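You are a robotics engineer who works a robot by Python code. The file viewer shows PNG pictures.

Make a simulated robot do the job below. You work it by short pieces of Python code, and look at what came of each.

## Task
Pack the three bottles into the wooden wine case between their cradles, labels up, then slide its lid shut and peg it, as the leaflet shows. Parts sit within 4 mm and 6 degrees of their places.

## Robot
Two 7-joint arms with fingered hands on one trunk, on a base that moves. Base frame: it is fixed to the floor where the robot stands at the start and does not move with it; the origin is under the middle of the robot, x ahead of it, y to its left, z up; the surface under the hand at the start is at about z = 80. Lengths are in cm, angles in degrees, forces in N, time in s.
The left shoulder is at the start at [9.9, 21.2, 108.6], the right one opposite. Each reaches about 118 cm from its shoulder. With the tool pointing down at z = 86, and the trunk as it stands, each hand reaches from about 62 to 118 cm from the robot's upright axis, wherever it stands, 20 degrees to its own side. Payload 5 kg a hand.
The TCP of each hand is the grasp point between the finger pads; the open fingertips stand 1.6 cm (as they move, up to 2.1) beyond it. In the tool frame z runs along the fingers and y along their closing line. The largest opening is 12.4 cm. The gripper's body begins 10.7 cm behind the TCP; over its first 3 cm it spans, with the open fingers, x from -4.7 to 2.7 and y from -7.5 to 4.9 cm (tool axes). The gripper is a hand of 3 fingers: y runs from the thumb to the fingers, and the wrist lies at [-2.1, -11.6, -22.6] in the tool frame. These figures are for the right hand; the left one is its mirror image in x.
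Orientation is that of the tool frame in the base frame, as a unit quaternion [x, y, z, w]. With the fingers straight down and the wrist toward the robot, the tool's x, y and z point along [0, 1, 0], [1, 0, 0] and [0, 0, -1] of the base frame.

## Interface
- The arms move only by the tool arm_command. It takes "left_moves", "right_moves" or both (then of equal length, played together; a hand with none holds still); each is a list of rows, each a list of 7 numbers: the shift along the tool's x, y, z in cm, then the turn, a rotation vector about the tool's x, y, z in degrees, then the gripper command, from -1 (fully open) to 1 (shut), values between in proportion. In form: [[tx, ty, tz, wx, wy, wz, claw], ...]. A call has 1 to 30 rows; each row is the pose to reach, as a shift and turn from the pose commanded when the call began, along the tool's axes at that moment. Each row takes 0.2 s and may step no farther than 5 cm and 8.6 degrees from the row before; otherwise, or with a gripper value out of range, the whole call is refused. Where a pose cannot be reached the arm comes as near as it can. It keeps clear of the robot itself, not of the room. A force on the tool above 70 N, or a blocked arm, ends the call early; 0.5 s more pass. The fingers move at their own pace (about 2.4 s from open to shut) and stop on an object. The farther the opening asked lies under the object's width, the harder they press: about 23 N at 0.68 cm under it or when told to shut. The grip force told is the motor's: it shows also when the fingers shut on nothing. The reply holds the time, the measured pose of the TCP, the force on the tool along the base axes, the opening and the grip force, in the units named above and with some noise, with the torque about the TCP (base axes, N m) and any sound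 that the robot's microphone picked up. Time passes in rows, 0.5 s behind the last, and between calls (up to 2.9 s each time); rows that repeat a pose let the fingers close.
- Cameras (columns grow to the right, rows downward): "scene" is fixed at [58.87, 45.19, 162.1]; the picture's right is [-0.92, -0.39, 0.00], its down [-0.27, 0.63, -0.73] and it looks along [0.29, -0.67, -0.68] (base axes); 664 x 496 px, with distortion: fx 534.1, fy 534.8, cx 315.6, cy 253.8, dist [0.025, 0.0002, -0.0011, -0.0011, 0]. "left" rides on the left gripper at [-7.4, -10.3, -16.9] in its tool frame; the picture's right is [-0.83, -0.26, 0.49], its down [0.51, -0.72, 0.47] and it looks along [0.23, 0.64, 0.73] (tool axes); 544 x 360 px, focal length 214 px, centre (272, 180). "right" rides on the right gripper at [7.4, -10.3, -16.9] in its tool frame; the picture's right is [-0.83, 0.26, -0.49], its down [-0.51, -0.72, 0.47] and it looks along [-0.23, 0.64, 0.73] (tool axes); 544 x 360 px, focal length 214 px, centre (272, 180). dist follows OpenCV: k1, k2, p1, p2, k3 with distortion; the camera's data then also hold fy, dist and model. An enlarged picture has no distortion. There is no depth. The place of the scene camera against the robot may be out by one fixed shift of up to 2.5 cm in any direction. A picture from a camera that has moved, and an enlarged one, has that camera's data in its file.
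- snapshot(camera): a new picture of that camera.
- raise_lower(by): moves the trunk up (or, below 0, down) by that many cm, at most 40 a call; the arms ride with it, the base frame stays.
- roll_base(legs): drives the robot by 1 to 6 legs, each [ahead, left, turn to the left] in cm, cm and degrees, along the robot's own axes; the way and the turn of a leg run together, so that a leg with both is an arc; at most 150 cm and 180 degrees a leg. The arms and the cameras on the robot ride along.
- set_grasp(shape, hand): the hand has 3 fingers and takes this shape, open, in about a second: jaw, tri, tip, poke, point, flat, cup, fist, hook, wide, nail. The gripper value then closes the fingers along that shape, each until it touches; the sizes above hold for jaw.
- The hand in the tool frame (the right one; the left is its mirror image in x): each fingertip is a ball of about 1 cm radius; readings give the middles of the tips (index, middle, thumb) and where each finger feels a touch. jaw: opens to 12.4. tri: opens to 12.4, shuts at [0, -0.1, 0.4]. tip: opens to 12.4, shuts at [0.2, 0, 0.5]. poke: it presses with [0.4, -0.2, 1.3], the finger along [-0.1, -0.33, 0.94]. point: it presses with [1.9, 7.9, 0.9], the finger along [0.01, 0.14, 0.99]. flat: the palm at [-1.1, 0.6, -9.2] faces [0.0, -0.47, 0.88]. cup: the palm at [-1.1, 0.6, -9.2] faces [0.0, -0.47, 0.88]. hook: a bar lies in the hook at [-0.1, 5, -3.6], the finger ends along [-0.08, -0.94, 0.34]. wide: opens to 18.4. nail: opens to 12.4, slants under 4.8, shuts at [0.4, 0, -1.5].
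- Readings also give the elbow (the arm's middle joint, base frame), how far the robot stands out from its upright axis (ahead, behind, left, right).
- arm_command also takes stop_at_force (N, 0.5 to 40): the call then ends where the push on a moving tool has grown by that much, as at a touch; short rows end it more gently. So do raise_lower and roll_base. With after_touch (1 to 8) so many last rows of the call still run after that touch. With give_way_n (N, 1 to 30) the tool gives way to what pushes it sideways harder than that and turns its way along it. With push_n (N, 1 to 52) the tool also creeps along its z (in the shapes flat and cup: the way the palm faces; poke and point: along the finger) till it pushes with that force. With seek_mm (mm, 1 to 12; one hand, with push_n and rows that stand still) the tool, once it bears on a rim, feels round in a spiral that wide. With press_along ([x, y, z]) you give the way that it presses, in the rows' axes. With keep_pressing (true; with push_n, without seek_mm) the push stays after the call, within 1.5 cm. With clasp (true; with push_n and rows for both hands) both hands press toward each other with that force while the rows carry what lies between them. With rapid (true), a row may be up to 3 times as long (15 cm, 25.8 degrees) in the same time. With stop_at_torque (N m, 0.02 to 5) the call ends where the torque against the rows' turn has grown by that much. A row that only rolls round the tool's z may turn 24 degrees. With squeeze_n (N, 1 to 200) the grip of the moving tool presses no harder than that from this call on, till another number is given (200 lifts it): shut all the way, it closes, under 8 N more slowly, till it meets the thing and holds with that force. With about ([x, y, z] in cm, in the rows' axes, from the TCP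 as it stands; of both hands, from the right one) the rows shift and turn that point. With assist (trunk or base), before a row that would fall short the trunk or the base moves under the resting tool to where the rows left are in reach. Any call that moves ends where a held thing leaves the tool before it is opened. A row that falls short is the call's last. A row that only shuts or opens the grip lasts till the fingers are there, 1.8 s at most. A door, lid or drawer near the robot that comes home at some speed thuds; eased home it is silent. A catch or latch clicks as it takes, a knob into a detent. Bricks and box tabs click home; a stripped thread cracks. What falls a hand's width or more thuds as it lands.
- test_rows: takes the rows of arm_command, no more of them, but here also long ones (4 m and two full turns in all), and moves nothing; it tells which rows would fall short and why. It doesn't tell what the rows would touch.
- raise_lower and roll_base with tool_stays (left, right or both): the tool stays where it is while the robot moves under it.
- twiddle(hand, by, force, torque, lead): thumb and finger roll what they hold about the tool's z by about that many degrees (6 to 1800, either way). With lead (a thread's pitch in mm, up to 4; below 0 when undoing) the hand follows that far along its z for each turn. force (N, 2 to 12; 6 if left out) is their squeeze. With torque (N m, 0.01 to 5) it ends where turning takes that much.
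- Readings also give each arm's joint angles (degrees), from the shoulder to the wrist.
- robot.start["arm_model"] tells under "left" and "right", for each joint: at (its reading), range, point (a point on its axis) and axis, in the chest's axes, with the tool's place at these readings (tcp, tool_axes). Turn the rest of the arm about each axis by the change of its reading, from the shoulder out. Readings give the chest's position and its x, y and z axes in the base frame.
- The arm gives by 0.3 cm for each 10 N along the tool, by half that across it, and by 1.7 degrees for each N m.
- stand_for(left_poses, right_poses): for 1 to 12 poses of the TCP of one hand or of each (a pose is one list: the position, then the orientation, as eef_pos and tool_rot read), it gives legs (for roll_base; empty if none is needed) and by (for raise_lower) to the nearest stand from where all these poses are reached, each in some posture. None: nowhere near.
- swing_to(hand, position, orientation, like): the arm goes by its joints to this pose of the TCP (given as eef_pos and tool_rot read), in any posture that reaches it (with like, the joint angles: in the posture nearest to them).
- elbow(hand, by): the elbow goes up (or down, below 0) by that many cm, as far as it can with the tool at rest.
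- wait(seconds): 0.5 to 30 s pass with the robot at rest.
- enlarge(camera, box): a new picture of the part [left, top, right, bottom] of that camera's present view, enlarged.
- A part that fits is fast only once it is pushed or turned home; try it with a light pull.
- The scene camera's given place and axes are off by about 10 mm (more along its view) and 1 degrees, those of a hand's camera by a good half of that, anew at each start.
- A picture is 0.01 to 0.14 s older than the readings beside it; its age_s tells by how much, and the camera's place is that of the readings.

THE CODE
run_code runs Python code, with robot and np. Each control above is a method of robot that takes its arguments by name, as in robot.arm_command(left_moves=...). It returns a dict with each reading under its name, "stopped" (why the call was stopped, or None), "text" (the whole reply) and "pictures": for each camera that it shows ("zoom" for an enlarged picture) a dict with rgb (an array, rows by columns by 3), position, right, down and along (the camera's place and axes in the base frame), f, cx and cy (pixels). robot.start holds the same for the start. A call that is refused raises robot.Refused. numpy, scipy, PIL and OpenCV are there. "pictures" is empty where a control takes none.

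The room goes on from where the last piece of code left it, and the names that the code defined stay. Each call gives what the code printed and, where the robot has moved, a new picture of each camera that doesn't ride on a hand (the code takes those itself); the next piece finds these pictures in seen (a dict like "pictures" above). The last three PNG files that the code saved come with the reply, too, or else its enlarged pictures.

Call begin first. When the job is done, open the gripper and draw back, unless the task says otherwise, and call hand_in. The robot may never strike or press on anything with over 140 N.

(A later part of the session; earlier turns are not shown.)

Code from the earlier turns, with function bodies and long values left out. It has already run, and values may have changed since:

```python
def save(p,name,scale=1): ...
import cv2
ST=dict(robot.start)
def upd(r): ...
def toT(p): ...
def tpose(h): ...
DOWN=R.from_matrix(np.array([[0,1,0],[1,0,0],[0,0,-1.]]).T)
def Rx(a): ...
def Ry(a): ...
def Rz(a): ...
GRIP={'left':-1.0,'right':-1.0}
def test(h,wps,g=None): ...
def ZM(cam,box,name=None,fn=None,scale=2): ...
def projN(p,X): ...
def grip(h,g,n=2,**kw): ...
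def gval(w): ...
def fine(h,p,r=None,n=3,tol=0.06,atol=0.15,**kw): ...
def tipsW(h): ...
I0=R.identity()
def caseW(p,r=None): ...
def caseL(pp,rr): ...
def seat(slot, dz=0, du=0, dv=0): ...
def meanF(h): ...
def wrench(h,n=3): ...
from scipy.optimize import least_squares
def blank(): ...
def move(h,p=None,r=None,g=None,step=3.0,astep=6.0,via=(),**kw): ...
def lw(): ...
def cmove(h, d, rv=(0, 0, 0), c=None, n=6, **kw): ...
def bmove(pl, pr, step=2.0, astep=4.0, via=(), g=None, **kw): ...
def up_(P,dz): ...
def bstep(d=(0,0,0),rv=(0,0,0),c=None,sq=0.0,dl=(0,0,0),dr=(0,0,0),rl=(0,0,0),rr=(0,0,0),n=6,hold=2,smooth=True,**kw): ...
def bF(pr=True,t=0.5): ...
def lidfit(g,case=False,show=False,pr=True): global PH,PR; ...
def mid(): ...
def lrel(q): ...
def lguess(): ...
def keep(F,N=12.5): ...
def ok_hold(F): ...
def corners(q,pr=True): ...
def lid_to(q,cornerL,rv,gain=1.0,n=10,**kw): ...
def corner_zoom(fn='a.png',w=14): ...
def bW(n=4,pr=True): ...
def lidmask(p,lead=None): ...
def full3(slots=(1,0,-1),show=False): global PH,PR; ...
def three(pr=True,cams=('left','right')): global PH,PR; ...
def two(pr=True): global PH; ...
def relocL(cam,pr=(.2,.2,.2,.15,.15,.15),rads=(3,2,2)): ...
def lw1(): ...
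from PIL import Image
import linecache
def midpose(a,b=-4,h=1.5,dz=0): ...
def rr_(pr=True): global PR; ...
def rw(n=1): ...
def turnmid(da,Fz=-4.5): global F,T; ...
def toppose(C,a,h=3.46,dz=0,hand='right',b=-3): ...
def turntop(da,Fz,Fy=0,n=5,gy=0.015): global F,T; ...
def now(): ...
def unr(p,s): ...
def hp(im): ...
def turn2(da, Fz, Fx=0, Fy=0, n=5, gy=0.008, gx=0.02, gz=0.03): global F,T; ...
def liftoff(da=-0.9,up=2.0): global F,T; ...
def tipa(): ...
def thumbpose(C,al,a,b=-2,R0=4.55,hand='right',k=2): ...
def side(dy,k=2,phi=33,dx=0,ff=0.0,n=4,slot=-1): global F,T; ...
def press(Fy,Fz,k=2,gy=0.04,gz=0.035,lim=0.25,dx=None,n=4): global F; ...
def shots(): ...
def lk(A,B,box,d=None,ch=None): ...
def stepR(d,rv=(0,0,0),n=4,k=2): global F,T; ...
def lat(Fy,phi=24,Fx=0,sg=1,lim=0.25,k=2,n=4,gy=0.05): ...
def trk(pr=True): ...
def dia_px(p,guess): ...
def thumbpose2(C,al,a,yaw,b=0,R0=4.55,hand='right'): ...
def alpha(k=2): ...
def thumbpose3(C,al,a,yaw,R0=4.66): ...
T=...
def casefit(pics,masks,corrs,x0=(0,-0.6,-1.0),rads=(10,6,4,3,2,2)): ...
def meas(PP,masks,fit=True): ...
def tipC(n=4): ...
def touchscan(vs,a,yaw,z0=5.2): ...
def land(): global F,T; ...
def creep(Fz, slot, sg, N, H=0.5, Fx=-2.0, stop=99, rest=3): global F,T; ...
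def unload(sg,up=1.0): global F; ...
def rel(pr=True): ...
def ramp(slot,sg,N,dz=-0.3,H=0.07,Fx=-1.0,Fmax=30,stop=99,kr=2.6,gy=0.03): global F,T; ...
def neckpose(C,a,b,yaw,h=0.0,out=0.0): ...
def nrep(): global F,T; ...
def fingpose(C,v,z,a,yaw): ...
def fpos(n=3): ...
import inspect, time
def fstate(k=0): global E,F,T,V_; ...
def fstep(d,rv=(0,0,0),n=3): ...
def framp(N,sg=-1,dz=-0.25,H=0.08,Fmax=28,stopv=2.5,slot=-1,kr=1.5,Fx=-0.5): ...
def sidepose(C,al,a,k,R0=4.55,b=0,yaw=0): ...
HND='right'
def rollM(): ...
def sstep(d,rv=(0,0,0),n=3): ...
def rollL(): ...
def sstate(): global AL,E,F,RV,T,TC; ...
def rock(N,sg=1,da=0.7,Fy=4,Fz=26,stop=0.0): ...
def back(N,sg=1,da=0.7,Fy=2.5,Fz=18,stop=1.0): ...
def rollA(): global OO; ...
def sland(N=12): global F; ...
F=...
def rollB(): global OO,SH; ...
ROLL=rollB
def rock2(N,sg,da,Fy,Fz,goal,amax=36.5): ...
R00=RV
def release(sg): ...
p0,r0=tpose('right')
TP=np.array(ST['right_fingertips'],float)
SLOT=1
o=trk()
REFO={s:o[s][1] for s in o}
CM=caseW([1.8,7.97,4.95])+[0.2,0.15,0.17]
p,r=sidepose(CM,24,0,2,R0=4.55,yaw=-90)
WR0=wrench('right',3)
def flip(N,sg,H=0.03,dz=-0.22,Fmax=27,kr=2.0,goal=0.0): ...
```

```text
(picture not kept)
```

```python
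def creepfeed(N,sg,Fz,goal,feed=0.045,amax=35):
    # sg=-1: thumb on the +V shoulder, roll rises
    rate=0
    for i in range(N):
        Rp=RV
        dy=feed if rate<0.12 else (0.0 if rate<0.25 else -0.06)
        dz=np.clip((F[2]-Fz)*0.03,-.06,.06) if rate<0.12 else (0.0 if rate<0.25 else 0.06)
        sstep([np.clip(F[0]*0.02,-.04,.04),-sg*dy,dz],n=2); rate=-sg*(RV-Rp)
        if not sg*RV>goal or abs(AL)>amax or TC[0] is not None or TC[1] is not None: break
creepfeed(14,-1,20,-1.0); sstate(); blank()
```

```text
[-0.1 -0.2] 7122 [ 0.9 -1.  21.1] T 37 E [1.94 3.93] al 26 rx -1.2 op 14.06  c(al 30 r 3.66 d[0.1 0.8]) ROLL -2.42
[-0.1 -0.2] 7125 [-0.2 -0.2 20.1] T 35 E [2.04 4.03] al 27 rx -1.2 op 14.16  c(al 30 r 3.63 d[0.2 0.9]) ROLL -2.36
[-0.1 -0.2] 7127 [-0.  -0.2 20.6] T 33 E [2.19 3.95] al 29 rx -1.3 op 14.16  c(al 33 r 3.65 d[0.2 0.9]) ROLL -2.35
[-0.0 -0.2] 7130 [-0.4 -0.8 20.3] T 38 E [2.04 3.91] al 28 rx -1.3 op 13.98  c(al 32 r 3.72 d[0.1 0.8]) ROLL -2.30
[-0.1 -0.2] 7132 [-0.2 -0.7 18.6] T 40 E [2.04 3.93] al 27 rx -1.3 op 13.98  c(al 33 r 3.71 d[0.  0.8]) ROLL -2.33
[-0.1 -0.2] 7135 [-0.7 -1.1 19.6] T 38 E [1.94 3.98] al 26 rx -1.2 op 13.98  c(al 30 r 3.64 d[0.1 0.8]) ROLL -2.25
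[-0.0 -0.2] 7138 [-0.8 -0.7 20.4] T 40 E [2.07 3.91] al 28 rx -1.2 op 13.98  c(al 30 r 3.70 d[0.2 0.7]) ROLL -2.16
[-0.0 -0.2] 7140 [-1.  -1.1 20.2] T 40 E [2.07 3.91] al 28 rx -1.2 op 13.98  c(al 32 r 3.65 d[0.1 0.8]) ROLL -2.15
[-0.0 -0.2] 7143 [-0.4 -1.7 20.5] T 42 E [1.86 4.1 ] al 24 rx -1.1 op 13.89  c(al 29 r 3.71 d[0.  0.9]) ROLL -1.96
[-0.1 -0.2] 7145 [-0.4 -0.9 20. ] T 35 E [1.97 3.96] al 26 rx -1.3 op 14.04  c(al 28 r 3.69 d[0.2 0.7]) ROLL -2.01
[-0.0 -0.2] 7148 [-0.  -2.  20.3] T 41 E [1.9 4. ] al 25 rx -1.1 op 13.93  c(al 28 r 3.70 d[0.1 0.7]) ROLL -1.84
[-0.1 -0.2] 7151 [-0.3 -1.4 20.2] T 34 E [2.06 3.94] al 28 rx -1.3 op 13.96  c(al 31 r 3.65 d[0.2 0.8]) ROLL -1.87
[-0.0 -0.2] 7153 [ 0.8 -2.1 20.7] T 46 E [2.08 3.88] al 28 rx -1.1 op 14.01  c(al 30 r 3.63 d[0.2 0.7]) ROLL -1.59
[-0.1 -0.2] 7156 [ 0.3 -0.8 18.3] T 38 E [2.03 3.89] al 28 rx -1.3 op 13.91  c(al 31 r 3.66 d[0.1 0.8]) ROLL -1.60
[-0.1 -0.2] 7157 [ 0.9 -0.8 18.8] T 32 E [2.03 3.89] al 28 rx -1.3 op 13.91  c(al 32 r 3.68 d[0.1 0.8]) ROLL -1.59
at 7158 s; pictures: scene, z.png
```

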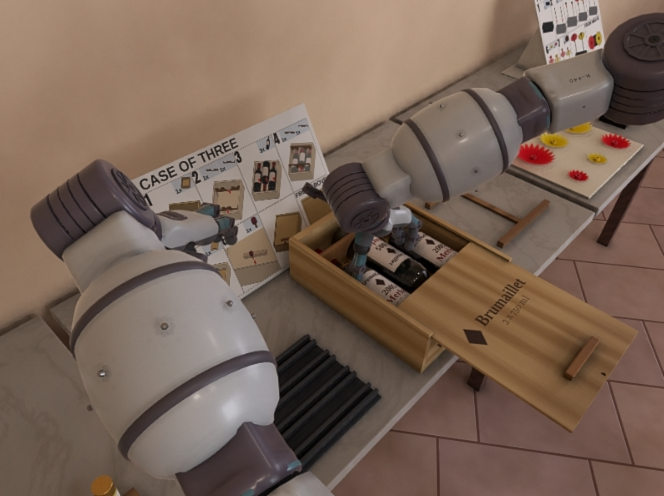

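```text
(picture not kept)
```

```python
def creepfeed(N,sg,Fz,goal,feed=0.03,amax=35,r1=0.14,r2=0.3):
    rate=0
    for i in range(N):
        Rp=RV
        dy=feed if rate<r1 else (0.0 if rate<r2 else -0.05)
        dz=np.clip((F[2]-Fz)*0.015,-.025,.03) if rate<r1 else (0.0 if rate<r2 else 0.05)
        sstep([np.clip(F[0]*0.015,-.03,.03),-sg*dy,dz],n=1); rate=-sg*(RV-Rp)
        if not sg*RV>goal or abs(AL)>amax or TC[0] is not None or TC[1] is not None: break
t0=time.time(); creepfeed(24,-1,19.5,-1.5); print(time.time()-t0); blank()
```

```text
[-0.1 -0.2] 7162 [-0.2 -1.2 18.3] T 38 E [2.04 3.87] al 28 rx -1.3 op 13.91  c(al 32 r 3.57 d[0.1 0.8]) ROLL -1.53
[-0.0 -0.2] 7164 [ 0.  -1.6 19. ] T 41 E [2.06 3.81] al 28 rx -1.3 op 13.96  c(al 32 r 3.63 d[0.1 0.8]) ROLL -1.45
[-0.0 -0.2] 7166 [ 0.4 -1.7 19.6] T 44 E [2.14 3.97] al 28 rx -1.4 op 13.93  c(al 33 r 3.69 d[0.1 0.9]) ROLL -1.20
[-0.0 -0.2] 7169 [-0.1 -1.5 20.5] T 42 E [2.35 4.02] al 30 rx -1.4 op 14.07  c(al 33 r 3.85 d[0.2 0.8]) ROLL -1.15
[-0.6 -1.7] 7171 [ 0.1  0.8 14.8] T -39 E [2.67 3.4 ] al 38 rx -1.9 op 14.32  c(al 40 r 3.79 d[0.2 0.5]) ROLL 8.11
32.8868932723999
at 7172 s; pictures: scene, z.png
```

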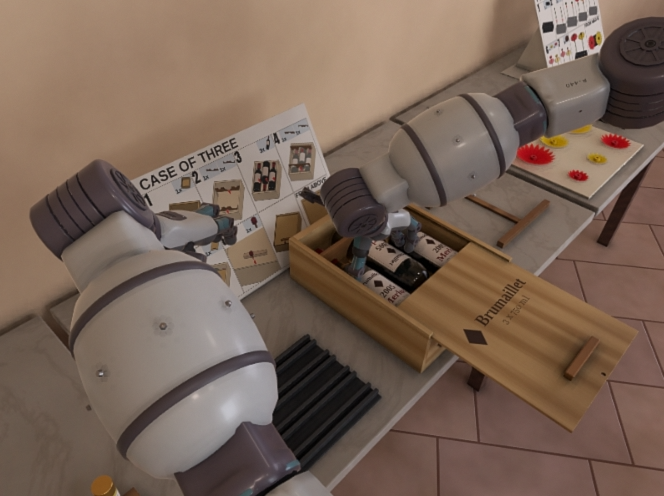

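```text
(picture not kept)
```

```python
sstate(); print(ST['right_touch']); z=ZM('scene',[330,190,450,290]); save(z,'a.png')
for i in range(6):
    sstep([np.clip(F[0]*0.06,-.15,.15),np.clip((F[1]-0.4*F[2])*0.04+0.08,-.1,.2),0.35],(0.4,0,0))
    if TC[2] is None: break
cmove('right',[0,0,1.5],n=4); trk()
p0,r0=tpose('right'); move('right',p0+[0,0,12],r0,step=2,stop_at_force=4); trk()
```

```text
[-0.6 -1.7] 7175 [ 3.6  3.6 10.4] T 20 E [2.6  3.17] al 39 rx -2.2 op 14.33  c(al 42 r 3.60 d[0.2 0.5]) ROLL 8.28
[None, None, [-0.04, -7.02, 0.62]]
[-0.7 -2.1] 7178 [1.2 3.6 6.9] T 7 E [2.61 3.33] al 38 rx -2.6 op 14.26  c(al 39 r 3.74 d[0.3 0.4]) ROLL 8.48
[-0.6 -2.1] 7182 [-0.4  1.9  2.3] T 0 E [2.62 3.49] al 37 rx -2.8 op 14.05  c(al 40 r 3.92 d[0.1 0.5]) ROLL 8.01
[-0.6 -2.1] 7185 [-0.2  0.9  1. ] T -4 E [2.5  3.58] al 35 rx -2.6 op 14.07  c(al 36 r 3.61 d[0.4 0.7]) ROLL 8.29
[-0.6 -2.1] 7187 [-0.1  0.1  0.2] T -0 E [2.87 3.85] al 37 rx -2.2 op 14.45  ROLL 9.07
  L 5.2t u0.11 |M -11.4 u0.50 |R -7.5 u0.21
  L 5.6 u0.09 |M -11.3 u0.50 |R -7.5 u0.20
at 7194 s; pictures: scene, a.png
```

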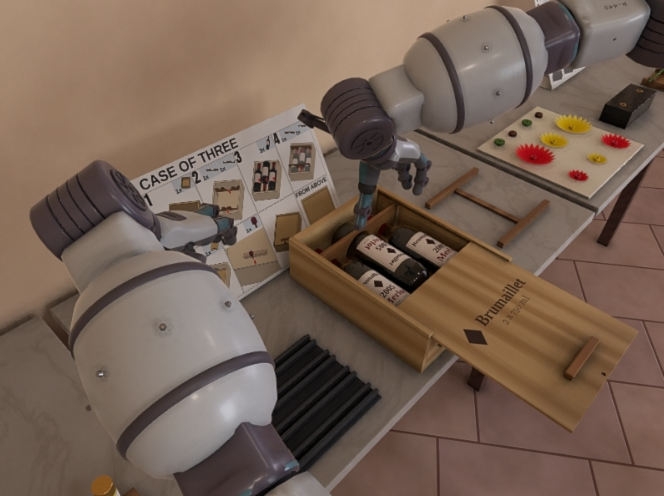

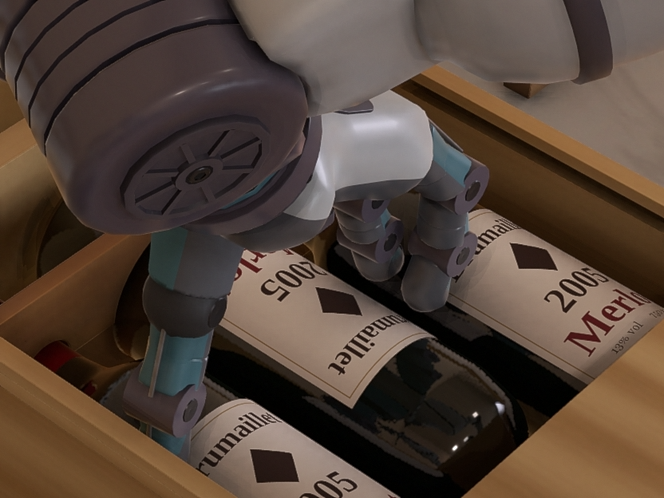

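```python
def braced_setup(slot,al,a):
    global CM,TP,SLOT,REFO,WR0,R00
    sg=slot; SLOT=slot
    grip('right',gval(8.0),6); upd(robot.wait(seconds=1.0)); TP=np.array(ST['right_fingertips'],float)
    CM=caseW([1.8,7.97*slot,4.95])+([0.2,0.15,0.17] if slot<0 else [0.12,0.15,-0.08])
    p,r=sidepose(CM,-sg*al,-sg*a,2,R0=4.55,yaw=90*sg)
    if tpose('right')[0][2]>92:
        move('right',p+[0,sg*1.4,12],r,step=2.5,astep=7,stop_at_force=4); move('right',p+[0,sg*1.4,2.0],r,step=1.5,stop_at_force=3)
    move('right',p+[0,sg*0.15,0.9],r,step=0.6,astep=2); fine('right',p+[0,0,0.35],r,n=2); WR0=wrench('right',3)
    o=trk(); REFO={s:o[s][1] for s in o}
    sland()
    for i in range(4):
        sstep([np.clip(F[0]*0.04,-.08,.08),np.clip((F[1]+sg*0.05*F[2])*0.05-sg*0.03,-.12,.12),-0.22])
        if F[2]>7: break
    for i in range(8):
        sstep([np.clip(F[0]*0.04,-.08,.08),np.clip((F[1]-sg*10)*0.05,-.18,.18),np.clip((F[2]-22)*0.05,-.2,.05)])
        if (sg*F[1]>9 and F[2]>20.5) or sg*RV<-0.5 or abs(AL)>33: break
    R00=RV
braced_setup(-1,24,34.7); blank()
```

```text
right opening 8.01 grip 0.1 tips [[0.81, 5.01, 0.47], [-1.57, 4.93, 0.45], [0.0, -5.08, 0.35]] 
  L 5.6 u0.09 |M -11.4 u0.51 |R -7.6 u0.20
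[0.2 0.1] 7215 [-0.1  0.2  0.6] T -3 E [1.81 4.22] al 23 rx 34.7 op 10.01  c(al 29 r 3.59 d[0.7 0.9]) ROLL -5.85
[0.2 0.1] 7217 [0.3 0.1 2.8] T 6 E [1.95 4.08] al 26 rx 34.9 op 10.04  c(al 30 r 3.69 d[0.6 0.7]) ROLL -4.43
[0.2 0.1] 7219 [-0.1  0.3  5.2] T 7 E [2.09 4.02] al 27 rx 34.9 op 10.16  c(al 31 r 3.71 d[0.6 0.6]) ROLL -3.67
[0.2 0.1] 7221 [-0.3  0.7  8.1] T 15 E [2.14 3.95] al 28 rx 35.2 op 10.08 W c(al 31 r 3.77 d[0.6 0.5]) ROLL -2.56
[0.2 0.1] 7222 [ 1.1 -0.8 12.1] T 22 E [2.09 3.91] al 28 rx 35.4 op 10.05 WW c(al 32 r 3.76 d[0.5 0.5]) ROLL -2.22
[0.3 0.2] 7224 [-0.3 -4.3 14.1] T 21 E [2.14 4.03] al 28 rx 35.2 op 10.16 WW c(al 31 r 3.70 d[0.7 0.5]) ROLL -2.06
[0.3 0.3] 7226 [-1.6 -6.7 18. ] T 12 E [2.12 3.95] al 28 rx 35.4 op 10.11 WW c(al 31 r 3.78 d[0.6 0.5]) ROLL -1.86
[0.5 0.4] 7228 [ 0.4 -8.5 14.2] T -35 E [2.33 3.48] al 34 rx 34.3 op 10.16 WW c(al 35 r 3.71 d[0.4 0.3]) ROLL 6.44
at 7228 s; pictures: scene, z.png
```

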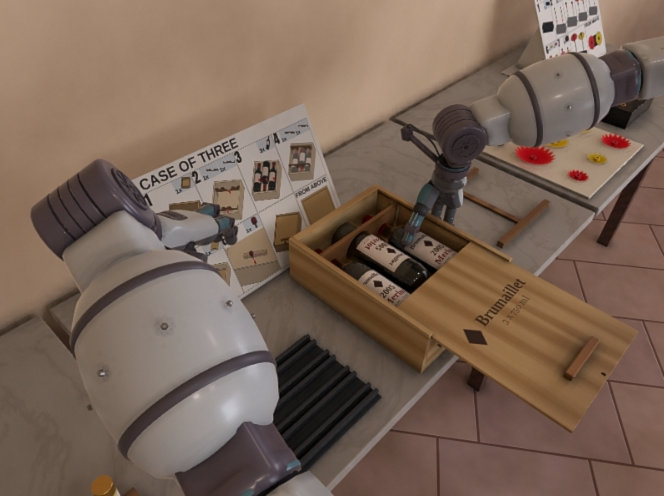

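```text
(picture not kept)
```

```python
sstate(); release(-1)
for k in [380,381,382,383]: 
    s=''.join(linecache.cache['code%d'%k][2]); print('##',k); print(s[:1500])
blank()
```

```text
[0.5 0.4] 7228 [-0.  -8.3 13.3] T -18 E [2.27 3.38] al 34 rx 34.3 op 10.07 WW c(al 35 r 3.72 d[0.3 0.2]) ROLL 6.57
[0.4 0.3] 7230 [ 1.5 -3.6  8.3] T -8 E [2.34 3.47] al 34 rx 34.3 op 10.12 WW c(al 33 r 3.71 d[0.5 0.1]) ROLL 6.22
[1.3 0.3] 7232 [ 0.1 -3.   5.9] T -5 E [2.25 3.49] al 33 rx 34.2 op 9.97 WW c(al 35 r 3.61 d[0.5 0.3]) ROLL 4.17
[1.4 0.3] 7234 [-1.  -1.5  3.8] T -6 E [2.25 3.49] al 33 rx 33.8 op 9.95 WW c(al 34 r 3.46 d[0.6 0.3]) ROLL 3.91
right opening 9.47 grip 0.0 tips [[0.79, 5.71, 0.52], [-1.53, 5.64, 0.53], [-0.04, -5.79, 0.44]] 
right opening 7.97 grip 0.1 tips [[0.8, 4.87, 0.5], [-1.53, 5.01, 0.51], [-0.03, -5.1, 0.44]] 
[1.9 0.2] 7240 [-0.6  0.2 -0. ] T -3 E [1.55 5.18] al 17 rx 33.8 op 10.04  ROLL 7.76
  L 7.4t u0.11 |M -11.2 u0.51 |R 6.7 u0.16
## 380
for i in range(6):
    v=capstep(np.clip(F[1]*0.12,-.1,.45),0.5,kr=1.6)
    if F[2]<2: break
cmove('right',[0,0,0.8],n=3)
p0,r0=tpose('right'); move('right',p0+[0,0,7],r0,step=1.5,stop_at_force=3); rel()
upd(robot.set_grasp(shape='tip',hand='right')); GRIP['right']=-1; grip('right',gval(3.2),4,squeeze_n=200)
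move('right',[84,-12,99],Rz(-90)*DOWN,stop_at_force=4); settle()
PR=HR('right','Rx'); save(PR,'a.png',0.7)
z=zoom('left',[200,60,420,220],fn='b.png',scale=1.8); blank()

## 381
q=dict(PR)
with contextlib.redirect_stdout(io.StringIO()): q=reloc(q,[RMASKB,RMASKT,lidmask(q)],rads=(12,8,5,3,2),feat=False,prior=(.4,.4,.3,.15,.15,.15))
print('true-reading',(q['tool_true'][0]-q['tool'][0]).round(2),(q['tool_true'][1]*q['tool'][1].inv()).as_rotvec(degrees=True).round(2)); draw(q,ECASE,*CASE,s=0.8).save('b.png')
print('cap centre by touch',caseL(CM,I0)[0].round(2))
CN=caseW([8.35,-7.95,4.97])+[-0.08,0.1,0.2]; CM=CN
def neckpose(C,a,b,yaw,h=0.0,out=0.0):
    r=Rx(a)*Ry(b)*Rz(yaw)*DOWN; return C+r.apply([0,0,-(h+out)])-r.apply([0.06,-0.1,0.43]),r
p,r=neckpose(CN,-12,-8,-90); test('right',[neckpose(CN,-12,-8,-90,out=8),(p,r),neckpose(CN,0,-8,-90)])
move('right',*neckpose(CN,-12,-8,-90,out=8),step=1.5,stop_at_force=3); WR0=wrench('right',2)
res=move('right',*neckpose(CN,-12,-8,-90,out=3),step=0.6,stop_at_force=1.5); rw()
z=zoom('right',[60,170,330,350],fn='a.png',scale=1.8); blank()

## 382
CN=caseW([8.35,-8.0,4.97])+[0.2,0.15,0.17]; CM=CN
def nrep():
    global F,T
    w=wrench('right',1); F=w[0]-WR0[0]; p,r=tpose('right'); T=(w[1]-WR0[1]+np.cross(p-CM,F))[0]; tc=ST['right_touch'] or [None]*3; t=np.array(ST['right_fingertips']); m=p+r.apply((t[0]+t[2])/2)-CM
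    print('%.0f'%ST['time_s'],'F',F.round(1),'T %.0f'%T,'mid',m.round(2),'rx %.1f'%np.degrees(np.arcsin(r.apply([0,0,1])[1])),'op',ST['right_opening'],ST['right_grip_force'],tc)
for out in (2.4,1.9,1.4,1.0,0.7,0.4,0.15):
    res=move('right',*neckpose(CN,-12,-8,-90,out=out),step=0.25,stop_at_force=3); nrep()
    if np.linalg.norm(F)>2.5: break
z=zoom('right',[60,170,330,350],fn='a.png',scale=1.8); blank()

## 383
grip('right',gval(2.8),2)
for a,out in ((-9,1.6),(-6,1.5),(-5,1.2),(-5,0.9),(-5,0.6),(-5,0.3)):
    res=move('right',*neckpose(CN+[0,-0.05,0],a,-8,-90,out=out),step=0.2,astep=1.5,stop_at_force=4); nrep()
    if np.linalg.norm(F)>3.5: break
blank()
at 7240 s; pictures: scene, z.png
```

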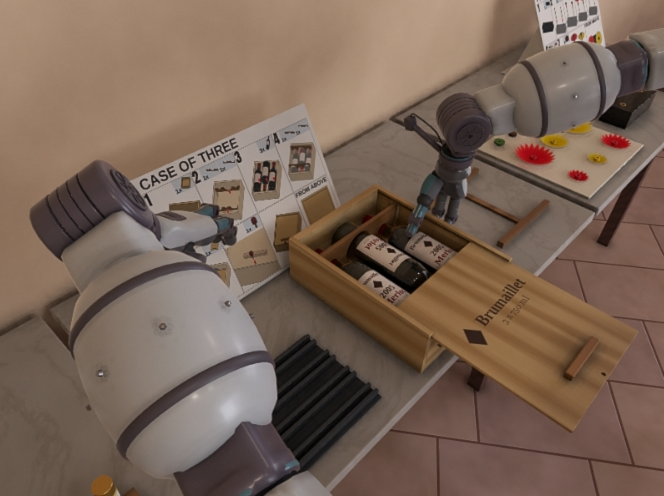

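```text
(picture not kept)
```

```python
cmove('right',[0,-0.5,1.0],n=4); p0,r0=tpose('right'); move('right',p0+[0,-0.3,12],r0,step=1.5,stop_at_force=3)
rv=Rz(32)*Rx(35)*DOWN
move('right',[76,-4,106],rv,via=[([80,-14,105],Rz(-90)*DOWN),([80,-16,104],Rz(-45)*DOWN),([80,-14,105],Rz(0)*DOWN)],astep=8,stop_at_force=5)
upd(robot.set_grasp(shape='tip',hand='right')); GRIP['right']=-1; grip('right',-1,3); upd(robot.wait(seconds=1.0)); grip('right',gval(6.3),6); upd(robot.wait(seconds=2.0)); print(ST['right_fingertips'],ST['right_opening'])
def sideview(fn,x0=1.2):
    p,r=tpose('right'); q=ZM('scene',[0,0,664,496]); c=projN(q,np.array([p+r.apply([0,0,-4])]))[0]
    q=ZM('scene',[int(c[0]-80),int(c[1]-60),int(c[0]+80),int(c[1]+60)])
    tp=np.array(ST['right_fingertips'])
    ys=np.arange(-10,10,0.025); zs=np.arange(-12,3,0.025); Y,Z=np.meshgrid(ys,zs); P=np.c_[np.full(Y.size,x0),Y.ravel(),Z.ravel()]
    uv=projN(q,p+r.apply(P)).reshape(Y.shape+(2,)).astype('float32'); im=cv2.remap(q['rgb'],uv[...,0],uv[...,1],cv2.INTER_CUBIC); im=np.clip(im*1.5,0,255).astype('uint8')
    for y in range(-10,10): cv2.line(im,(int((y+10)*40),0),(int((y+10)*40),600),(255,255,0) if y==0 else (120,120,120),1); cv2.putText(im,str(y),(int((y+10)*40)+2,12),0,0.4,(255,255,255),1)
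    for z in range(-12,3): cv2.line(im,(0,int((z+12)*40)),(800,int((z+12)*40)),(255,255,0) if z==0 else (120,120,120),1); cv2.putText(im,str(z),(2,int((z+12)*40)-2),0,0.4,(255,255,255),1)
    for t in tp: cv2.circle(im,(int((t[1]+10)*40),int((t[2]+12)*40)),4,(255,0,0),-1)
    Image.fromarray(im).save(fn)
sideview('a.png')
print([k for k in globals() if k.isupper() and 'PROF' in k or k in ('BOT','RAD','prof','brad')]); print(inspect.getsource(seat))
```

```text
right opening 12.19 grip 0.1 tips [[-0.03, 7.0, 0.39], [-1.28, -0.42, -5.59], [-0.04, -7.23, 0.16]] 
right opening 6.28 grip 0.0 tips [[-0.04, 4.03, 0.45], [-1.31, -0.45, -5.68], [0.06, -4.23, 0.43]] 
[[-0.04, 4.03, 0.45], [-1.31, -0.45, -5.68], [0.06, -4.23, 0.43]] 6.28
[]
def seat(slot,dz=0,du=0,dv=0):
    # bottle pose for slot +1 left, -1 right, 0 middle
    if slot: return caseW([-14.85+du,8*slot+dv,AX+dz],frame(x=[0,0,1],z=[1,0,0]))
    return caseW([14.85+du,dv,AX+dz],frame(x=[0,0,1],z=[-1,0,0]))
at 7265 s; pictures: scene, a.png
```

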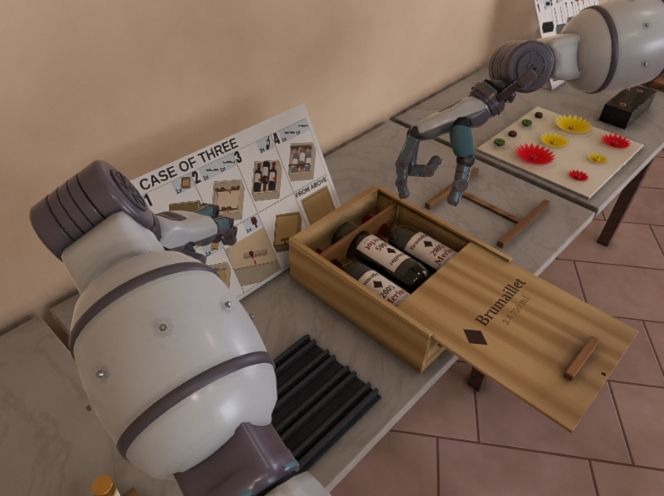

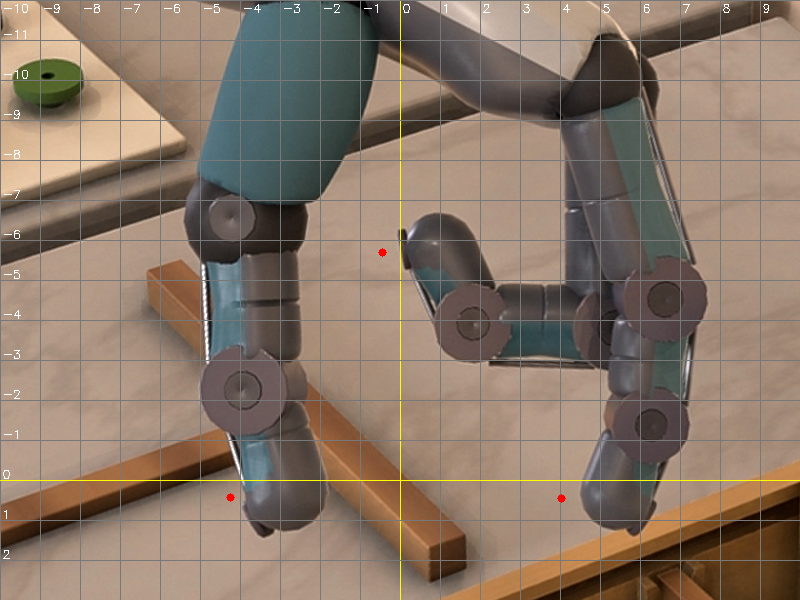

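```python
rp=Rz(90)*DOWN
move('right',[77,-6,103],rp,via=[([78,-8,105],Rz(45)*DOWN)],astep=8,stop_at_force=5)
tp=caseW([-6.3,0.1,10.3])+[0.12,0.15,-0.08]; p=tp-rp.apply([0,-0.1,0.44])
test('right',[(p+[0,0,5],rp),(p,rp),(p+[-4,0,0],rp)])
move('right',p+[0,0,4],rp,step=2,stop_at_force=3); move('right',p,rp,step=0.8,stop_at_force=2); WR0=wrench('right',2); trk()
res=move('right',p+[-2.0,0,0],rp,step=0.25,stop_at_force=2); print(res['stopped'],[caseL(w,I0)[0].round(2) for w in tipsW('right')],toT(ST['right_force'])-WR0[0],ST['right_touch'])
z=ZM('scene',[340,200,490,320])
```

```text
every row is in reach
right fingertips at the last pose, as now bent (base frame): [[64.7, -25.4, 90.1], [64.3, -30.0, 96.3], [61.6, -33.2, 90.2]]
  L 7.4t u0.11 |M -11.2 u0.50 |R  --
  >> stopped in row 10 (right hand): the force on the tool changed by as much as was asked; the commanded pose now lies on the row's line, as far along as the tool got
STOPPED: stopped in row 10 (right hand): the force on the tool changed by as much as was asked; the commanded pose now lies on the row's line, as far along as the tool got
stopped in row 10 (right hand): the force on the tool changed by as much as was asked; the commanded pose now lies on the row's line, as far along as the tool got [array([-7.71,  4.26, 10.19]), array([-6.44, -0.22, 16.32]), array([-7.59, -3.98, 10.14])] [2.5  0.48 0.49] [None, None, [0.91, -4.29, 0.17]]
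at 7280 s; pictures: scene, 12112_zoom.png, 12114_zoom.png
```

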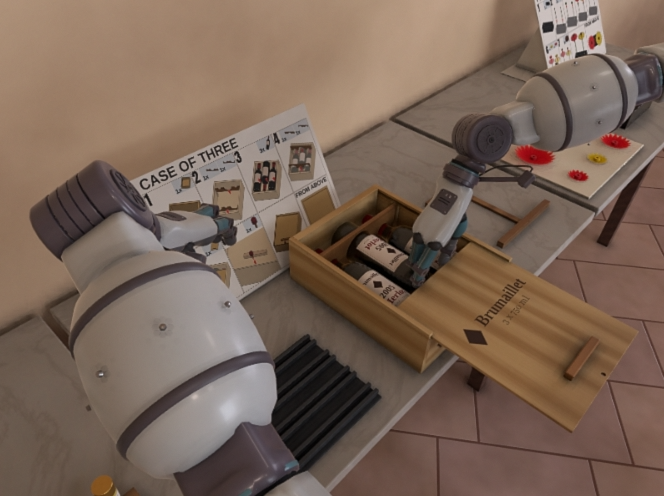

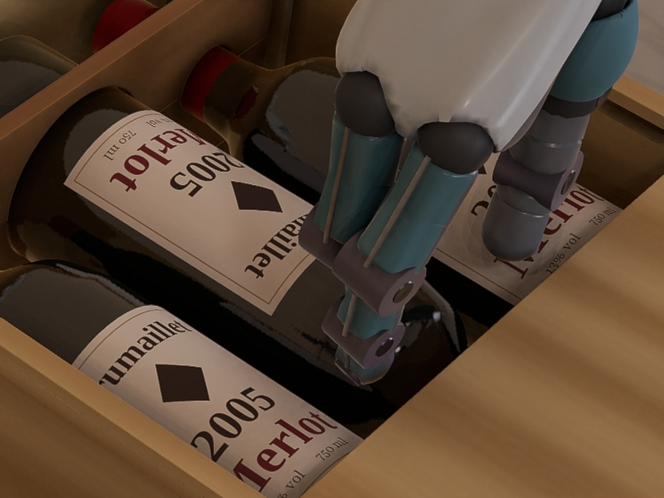

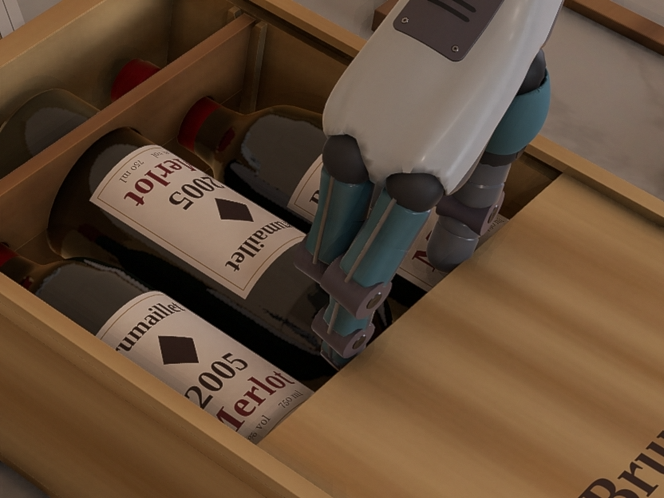

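```python
for i in range(5):
    p0,r0=tpose('right'); res=cmove('right',[-0.5,0,0],n=4,stop_at_force=9); F=meanF('right')-WR0[0]
    print(F.round(1),[caseL(w,I0)[0].round(2) for w in tipsW('right')[[0,2]]],ST['right_touch'])
    if res['stopped'] or F[0]>10 or caseL(tipsW('right')[2],I0)[0][0]<-9.55: break
cmove('right',[1.5,0,0],n=5); cmove('right',[0.5,0,4],n=6); trk()
z=ZM('scene',[340,200,664,440])
```

```text
[ 4.1  0.6 -0.1] [array([-8.11,  4.33, 10.16]), array([-8.08, -3.87, 10.21])] [None, None, [0.89, -4.22, 0.21]]
[ 5.8  0.9 -1.4] [array([-8.49,  4.23, 10.2 ]), array([-8.38, -4.  , 10.2 ])] [[0.92, 4.34, 0.19], None, [0.78, -4.32, 0.28]]
[ 5.   0.4 -0.1] [array([-8.95,  4.36, 10.27]), array([-8.82, -3.87, 10.35])] [[0.93, 4.38, 0.12], None, [0.79, -4.33, 0.2]]
[10.   0.  -0.1] [array([-9.39,  4.4 , 10.14]), array([-9.27, -3.81, 10.25])] [[0.57, 4.1, 0.88], None, [0.68, -4.32, 0.21]]
[16.  -0.   1.8] [array([-9.52,  4.35, 10.27]), array([-9.27, -3.91, 10.38])] [[0.5, 4.42, 1.13], None, [0.6, -4.3, 0.23]]
  L 7.7t u0.09 |M -11.2 u0.49 |R  --
at 7293 s; pictures: scene, 12128_zoom.png, 12129_zoom.png
```

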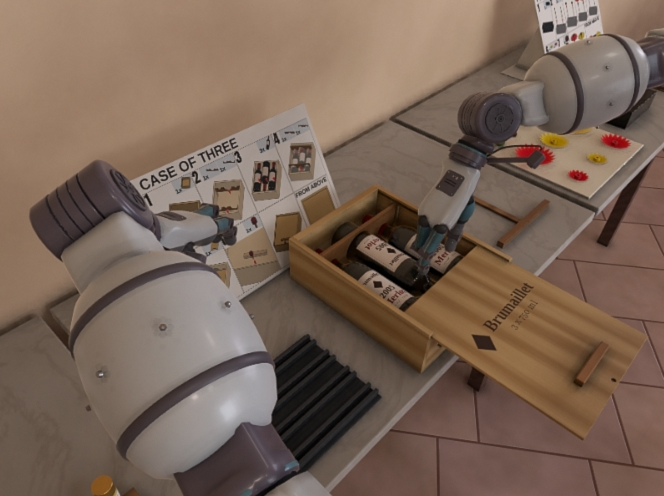

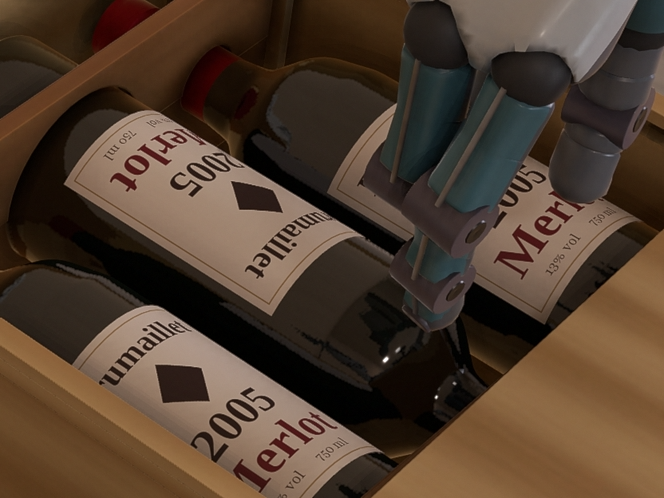

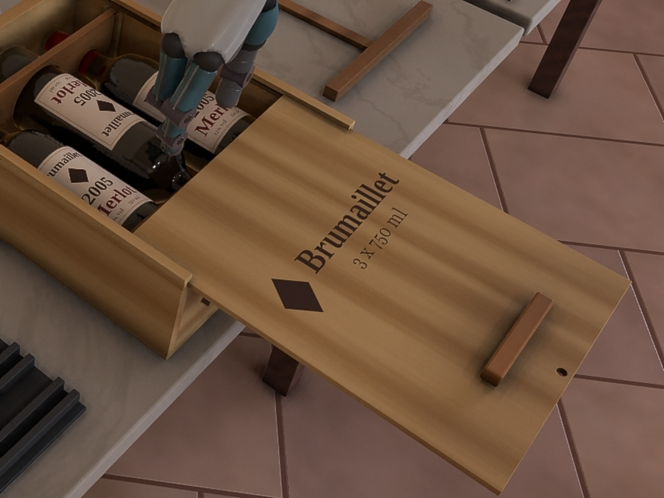

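```python
grip('right',gval(5.6),5); upd(robot.wait(seconds=1.0)); TP=np.mean([upd(robot.wait(seconds=0.5)) and np.array(ST['right_fingertips'],float) for j in range(2)],0); print(TP.round(2),ST['right_opening'])
def ctool(tp):
    f=lambda x:[np.hypot(x[0]-tp[0,1],x[1]-tp[0,2])-4.5,np.hypot(x[0]-tp[2,1],x[1]-tp[2,2])-4.62]
    x=least_squares(f,[0,3]).x; return np.array([0.0,x[0],x[1]])
def pinchpose(C,a,b=4,yaw=90):
    r=Rx(a)*Ry(b)*Rz(yaw)*DOWN; return C-r.apply(ctool(TP)),r
def pstate():
    global F,T,RV,TC,FT,RX
    w=wrench(HND,1); F=w[0]-WR0[0]; p,r=tpose(HND); T=(w[1]-WR0[1]+np.cross(p-CM,F))[0]; RX=np.degrees(np.arcsin(r.apply([0,0,1])[1])); FT=Rx(RX).inv().apply(F)
    RV=ROLL(); TC=ST[HND+'_touch'] or [None]*3; tp=np.array(ST[HND+'_fingertips']); s=''
    for k,t in enumerate(TC):
        if t is not None:
            c=p+r.apply(t)-CM; d=(np.array(t)-tp[k]).round(1); s+=' %s(%.0f r%.2f %.1f,%.1f)'%('imt'[k],np.degrees(np.arctan2(c[1],c[2])),np.hypot(c[1],c[2]),d[1],d[2])
    print('%.0f'%ST['time_s'],'Ft',FT.round(1),'T %.0f rx %.1f'%(T,RX),'op %.2f g%.0f'%(tp[0,1]-tp[2,1],ST[HND+'_grip_force']),s,'ROLL %.2f'%RV)
def pstep(dy,dz,da=0,n=3,dx=None):
    # dy,dz in the tilted frame; da about the bottle's axis
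    d=Rx(RX).apply([np.clip(F[0]*0.03,-.06,.06) if dx is None else dx,dy,dz]); cmove(HND,d,(da,0,0),c=CM,n=n); pstate()
SLOT=1; CM=caseW([-8.45,7.97,4.95])+[0.12,0.15,-0.08]
p,r=pinchpose(CM,17.5); print(ctool(TP).round(2),[(p+r.apply(t)-CM).round(2) for t in TP], r.apply([0,0,1]).round(2))
test('right',[(p+[0,0,8],r),(p,r),pinchpose(CM,28)])
move('right',p+[0.5,-0.3,8],r,step=1.5,astep=5,stop_at_force=3); WR0=wrench('right',2)
move('right',p+[0.1,-0.2,2.0],r,step=0.7,stop_at_force=2); fine('right',p+[0,-0.15,1.2],r); WR0=wrench('right',3); o=trk(); REFO={s:o[s][1] for s in o}; REFO.setdefault(-1,6.7); pstate()
z=ZM('scene',[340,215,480,320])
```

```text
right opening 5.57 grip 0.0 tips [[0.02, 3.69, 0.49], [-1.28, -0.42, -5.59], [0.04, -3.92, 0.32]] 
[[ 0.02  3.69  0.49]
 [-1.28 -0.42 -5.59]
 [ 0.04 -3.92  0.32]] 5.57
[ 0.   -0.1   2.92] [array([0.15, 2.89, 3.45]), array([ 1.87, -2.83,  7.91]), array([ 0.14, -4.42,  1.32])] [-0.07  0.3  -0.95]
every row is in reach
right fingertips at the last pose, as now bent (base frame): [[68.7, -20.5, 88.8], [68.0, -27.1, 92.2], [66.3, -26.8, 85.3]]
  L 7.7t u0.09 |M -11.1 u0.49 |R  --
[-0.0] 7308 Ft [-0.1  0.4 -0.1] T -3 rx 17.3 op 7.61 g0  ROLL 9.79
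at 7308 s; pictures: scene, 12146_zoom.png, 12148_zoom.png, 12149_zoom.png
```

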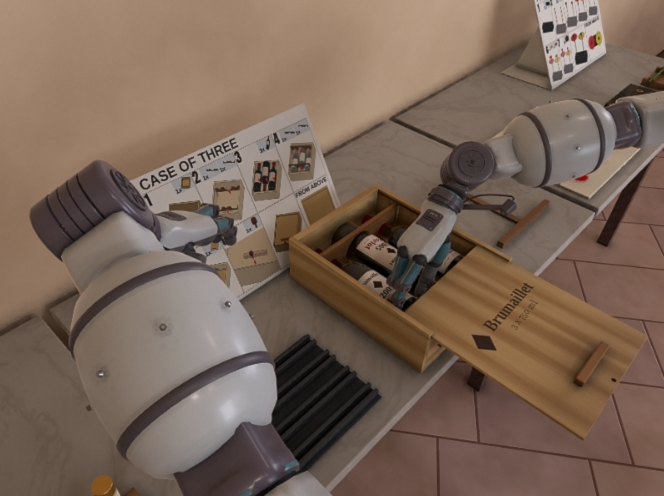

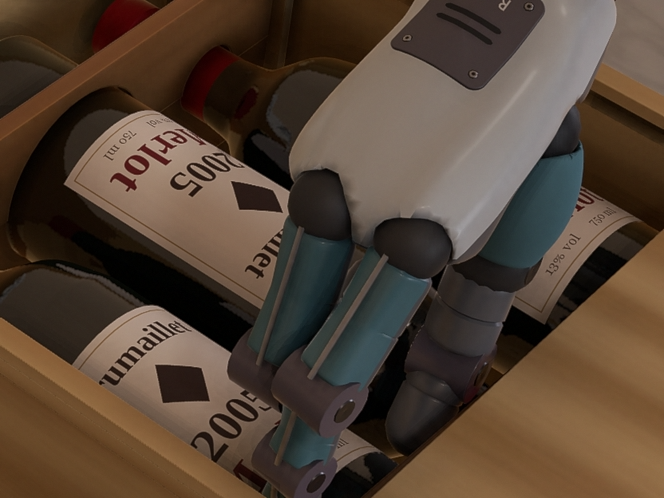

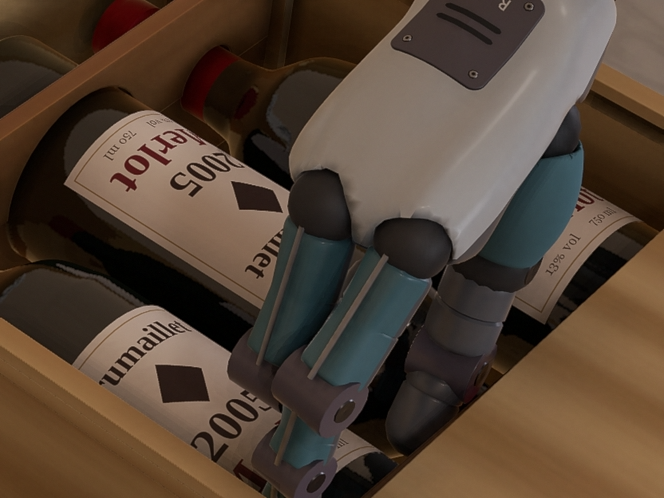

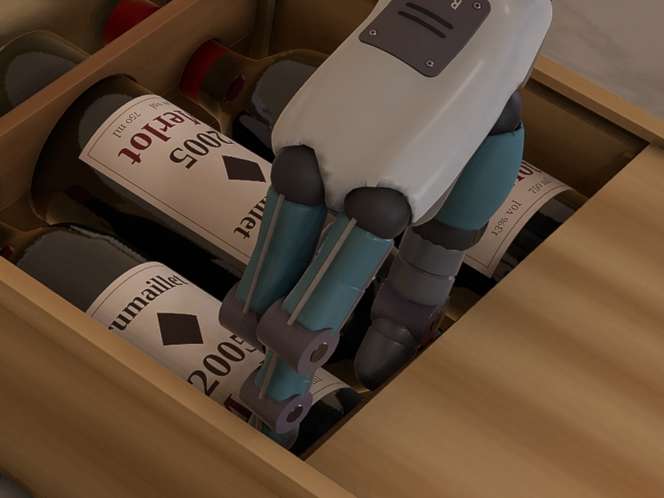

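```python
ROLL=rollA
for i in range(4):
    cmove('right',[0,0.025,-0.22],n=2); F=toT(ST['right_force'])-WR0[0]
    if np.linalg.norm(F)>2 or ST['right_touch']: break
pstate()
for i in range(7):
    pstep(np.clip(FT[1]*0.05,-.15,.15),-0.17)
    if FT[2]>7: break
print((tipsW('right')-CM).round(2)); blank()
```

```text
7312 Ft [ 0.1  0.4 -0.1] T -5 rx 17.3 op 7.69 g0  ROLL 9.95
7313 Ft [-0.3  0.6  0.4] T -2 rx 17.3 op 7.72 g0  i(39 r4.03 -0.8,0.4) ROLL 9.97
7315 Ft [0.2 0.7 1.6] T 1 rx 17.3 op 7.72 g0  i(40 r3.75 -0.8,0.4) t(-71 r3.51 0.9,0.5) ROLL 10.02
7316 Ft [-0.8  0.5  1.4] T 0 rx 17.1 op 7.59 g0  i(42 r3.85 -0.7,0.4) t(-72 r3.40 0.8,0.6) ROLL 10.03
7318 Ft [ 0.4 -0.3  4.1] T -4 rx 17.0 op 7.79 g0  i(44 r4.00 -0.8,0.3) t(-72 r3.36 0.8,0.4) ROLL 10.06
7320 Ft [-0.4 -1.   6.6] T -4 rx 17.3 op 7.79 g0  i(45 r3.98 -0.7,0.3) t(-74 r3.40 0.7,0.4) ROLL 10.09
7321 Ft [-1.  -1.4  9.8] T -3 rx 17.3 op 7.79 g0  i(46 r3.98 -0.7,0.4) t(-73 r3.38 0.8,0.3) ROLL 9.93
[[ 0.36  3.41  3.3 ]
 [ 2.01 -2.48  7.82]
 [ 0.36 -4.06  1.08]]
at 7321 s; pictures: scene, z.png
```

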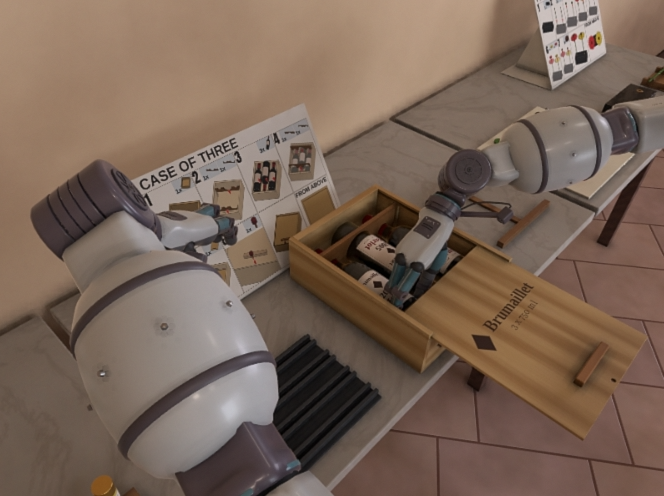

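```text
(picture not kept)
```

```python
CM=CM+[0,0.32,0.16]
def pturn(N,da,P,goal,Fy=0):
    for i in range(N):
        pstep(np.clip((FT[1]-Fy)*0.035,-.1,.1),np.clip((FT[2]-P)*0.045,-.16,.12),da)
        if not np.sign(da)*RV>np.sign(da)*goal or abs(T)>75: break
for i in range(3): pstep(np.clip(FT[1]*0.035,-.1,.1),-0.15,0.3)
pturn(5,0.9,17,0.5); blank()
```

```text
7323 Ft [-0.5  0.   9.3] T -19 rx 17.4 op 7.79 g0  i(43 r3.52 -0.8,0.2) t(-80 r3.73 0.7,0.3) ROLL 9.45
7325 Ft [-0.2  1.5 12.2] T -24 rx 18.0 op 7.73 g0  i(44 r3.52 -0.6,0.2) t(-82 r3.77 0.6,0.4) ROLL 9.93
7326 Ft [ 0.3 -0.5 14.4] T -8 rx 18.0 op 7.77 g0  i(42 r3.45 -0.7,0.2) t(-82 r3.71 0.7,0.5) ROLL 9.91
7328 Ft [ 0.2 -0.2 18.1] T -23 rx 18.7 op 7.73 g0  i(43 r3.62 -0.6,0.2) t(-81 r3.55 0.8,0.5) ROLL 9.99
7330 Ft [ 0.8  0.9 15. ] T -29 rx 19.5 op 7.70 g0  i(42 r3.41 -0.6,0.4) t(-83 r3.80 0.7,0.4) ROLL 9.35
7331 Ft [-0.4 -0.2 17.3] T -37 rx 20.3 op 7.82 g5  i(42 r3.45 -0.6,0.3) t(-85 r3.75 0.8,0.5) ROLL 7.58
7333 Ft [-0.2 -0.1 17.8] T -36 rx 21.5 op 7.79 g5  i(39 r3.44 -0.6,0.3) t(-86 r3.78 0.8,0.5) ROLL 6.94
7334 Ft [-0.9 -0.3 15.3] T -39 rx 22.3 op 7.79 g5  i(39 r3.46 -0.6,0.3) t(-86 r3.91 0.7,0.4) ROLL 6.37
at 7334 s; pictures: scene, z.png
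```

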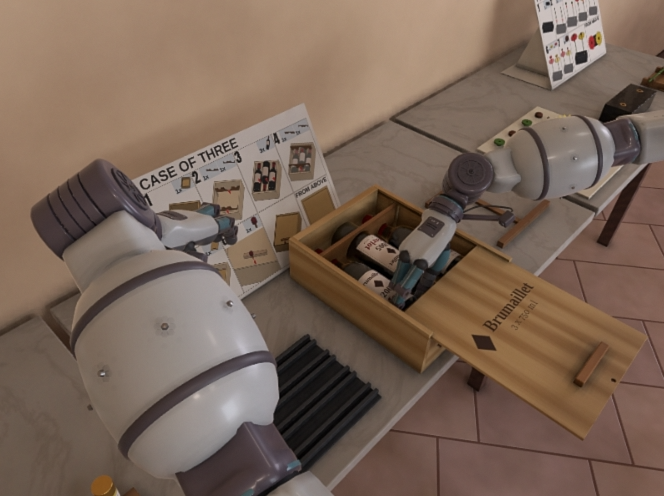

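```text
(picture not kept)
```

```python
pturn(7,0.9,18,0.3); print((tipsW('right')-CM).round(2),OO); blank()
```

```text
7336 Ft [ 0.   1.  20.6] T -65 rx 22.9 op 7.83 g5  i(39 r3.57 -0.6,0.3) t(-87 r3.73 0.7,0.5) ROLL 6.19
7338 Ft [-0.4 -0.6 17.2] T -65 rx 23.5 op 7.73 g4  i(37 r3.55 -0.7,0.2) t(-86 r3.65 0.7,0.5) ROLL 6.08
7339 Ft [ 0.1  4.1 16.6] T -65 rx 24.6 op 7.78 g4  i(39 r3.74 -0.6,0.4) t(-88 r3.47 0.7,0.5) ROLL 5.85
7342 Ft [-1.4  4.7 19. ] T -90 rx 25.2 op 7.78 g2  i(40 r3.62 -0.7,0.5) t(-88 r3.63 0.5,0.4) ROLL 5.84
[[ 0.02  2.77  3.55]
 [ 1.85 -3.89  7.49]
 [ 0.16 -4.26  0.21]] {1: (0.06773600884146147, 3.7421732590741064), 0: (0.4860481907269508, -10.196251578767095)}
at 7342 s; pictures: scene, z.png
```

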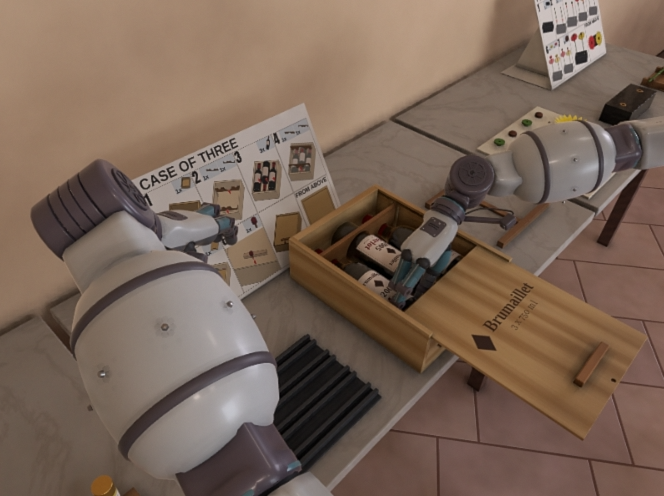

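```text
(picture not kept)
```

```python
for i in range(4): pstep(np.clip(FT[1]*0.035,-.1,.1),np.clip((FT[2]-2)*0.045,0,.3),-0.9)
for i in range(3):
    if FT[2]<2: break
    pstep(np.clip(FT[1]*0.035,-.1,.1),0.25,-0.3)
cmove('right',Rx(RX).apply([0,0,0.5])+[0,0,0.6],n=4); pstate()
grip('right',gval(5.1),5); upd(robot.wait(seconds=1.0)); TP=np.mean([upd(robot.wait(seconds=0.5)) and np.array(ST['right_fingertips'],float) for j in range(2)],0); print(TP.round(2),ST['right_opening'])
def ctool(tp):
    f=lambda x:[np.hypot(x[0]-tp[0,1],x[1]-tp[0,2])-4.45,np.hypot(x[0]-tp[2,1],x[1]-tp[2,2])-4.45]
    x=least_squares(f,[0,3]).x; return np.array([0.0,x[0],x[1]])
p,r=pinchpose(CM,14.5); print([(p+r.apply(t)-CM).round(2) for t in TP])
move('right',p+[0,-0.2,0.9],r,step=0.4,astep=2,stop_at_force=3); fine('right',p+[0,-0.12,0.5],r,n=2); WR0=wrench('right',2); pstate()
for i in range(7):
    pstep(np.clip(FT[1]*0.05,-.15,.15),-0.18)
    if FT[2]>6: break
print((tipsW('right')-CM).round(2)); blank()
```

```text
7344 Ft [ 0.2  0.6 11.4] T -36 rx 24.8 op 7.73 g5  i(38 r3.65 -0.6,0.3) t(-88 r3.74 0.5,0.3) ROLL 5.72
7346 Ft [0.  1.5 7.3] T -21 rx 24.4 op 7.72 g4  i(40 r3.61 -0.6,0.4) t(-88 r3.60 0.6,0.6) ROLL 6.46
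7349 Ft [1.6 0.1 2.4] T -2 rx 24.0 op 7.64 g5  i(38 r3.76 -0.5,0.4) t(-84 r3.66 0.6,0.5) ROLL 6.94
7352 Ft [ 0.3 -0.4  4. ] T 2 rx 22.8 op 7.80 g4  i(42 r3.73 -0.6,0.3) t(-88 r3.52 0.7,0.4) ROLL 7.65
7355 Ft [ 0.1 -0.1  0.1] T 3 rx 22.6 op 7.77 g4  i(42 r3.71 -0.6,0.4) t(-86 r3.42 0.8,0.5) ROLL 8.01
  >> stopped in row 5 (right hand): the held thing left the tool; the commanded pose is now the measured one
7357 Ft [-0.   0.3  0. ] T -1 rx 22.6 op 7.53 g0  ROLL 7.92
right opening 5.18 grip 0.2 tips [[0.06, 3.51, 0.48], [-1.3, -0.4, -5.65], [0.05, -3.68, 0.32]] 
[[ 0.06  3.51  0.48]
 [-1.3  -0.4  -5.65]
 [ 0.05 -3.68  0.32]] 5.14
[array([0.12, 2.9 , 3.37]), array([ 1.9 , -2.39,  8.22]), array([ 0.14, -4.1 ,  1.73])]
7365 Ft [ 0.1  0.  -0.2] T -1 rx 14.3 op 7.18 g0  i(29 r7.72 1.5,-2.5) ROLL 8.30
7367 Ft [ 0.6 -0.7  1.6] T 3 rx 14.4 op 7.23 g0  i(33 r7.28 1.7,-2.1) t(-62 r3.62 0.9,0.5) ROLL 8.57
7368 Ft [ 0.3 -2.3  2.4] T 14 rx 14.4 op 7.14 g0  i(35 r7.25 1.9,-2.0) t(-62 r3.63 0.9,0.6) ROLL 8.72
7370 Ft [-0.  -0.2  2.5] T 14 rx 14.4 op 7.37 g4  i(37 r7.15 1.8,-2.0) t(-64 r3.51 1.0,0.4) ROLL 8.09
7372 Ft [ 0.4 -1.   5. ] T 0 rx 14.3 op 7.04 g2  i(40 r3.68 -0.5,0.4) t(-65 r3.57 0.8,0.4) ROLL 9.91
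7374 Ft [-0.8 -1.3  7.8] T 24 rx 14.4 op 7.20 g3  i(42 r3.73 -0.6,0.4) t(-65 r3.44 0.8,0.4) ROLL 10.26
[[ 0.28  2.97  3.35]
 [ 1.98 -2.46  8.57]
 [ 0.3  -4.03  1.66]]
at 7374 s; pictures: scene, z.png
```

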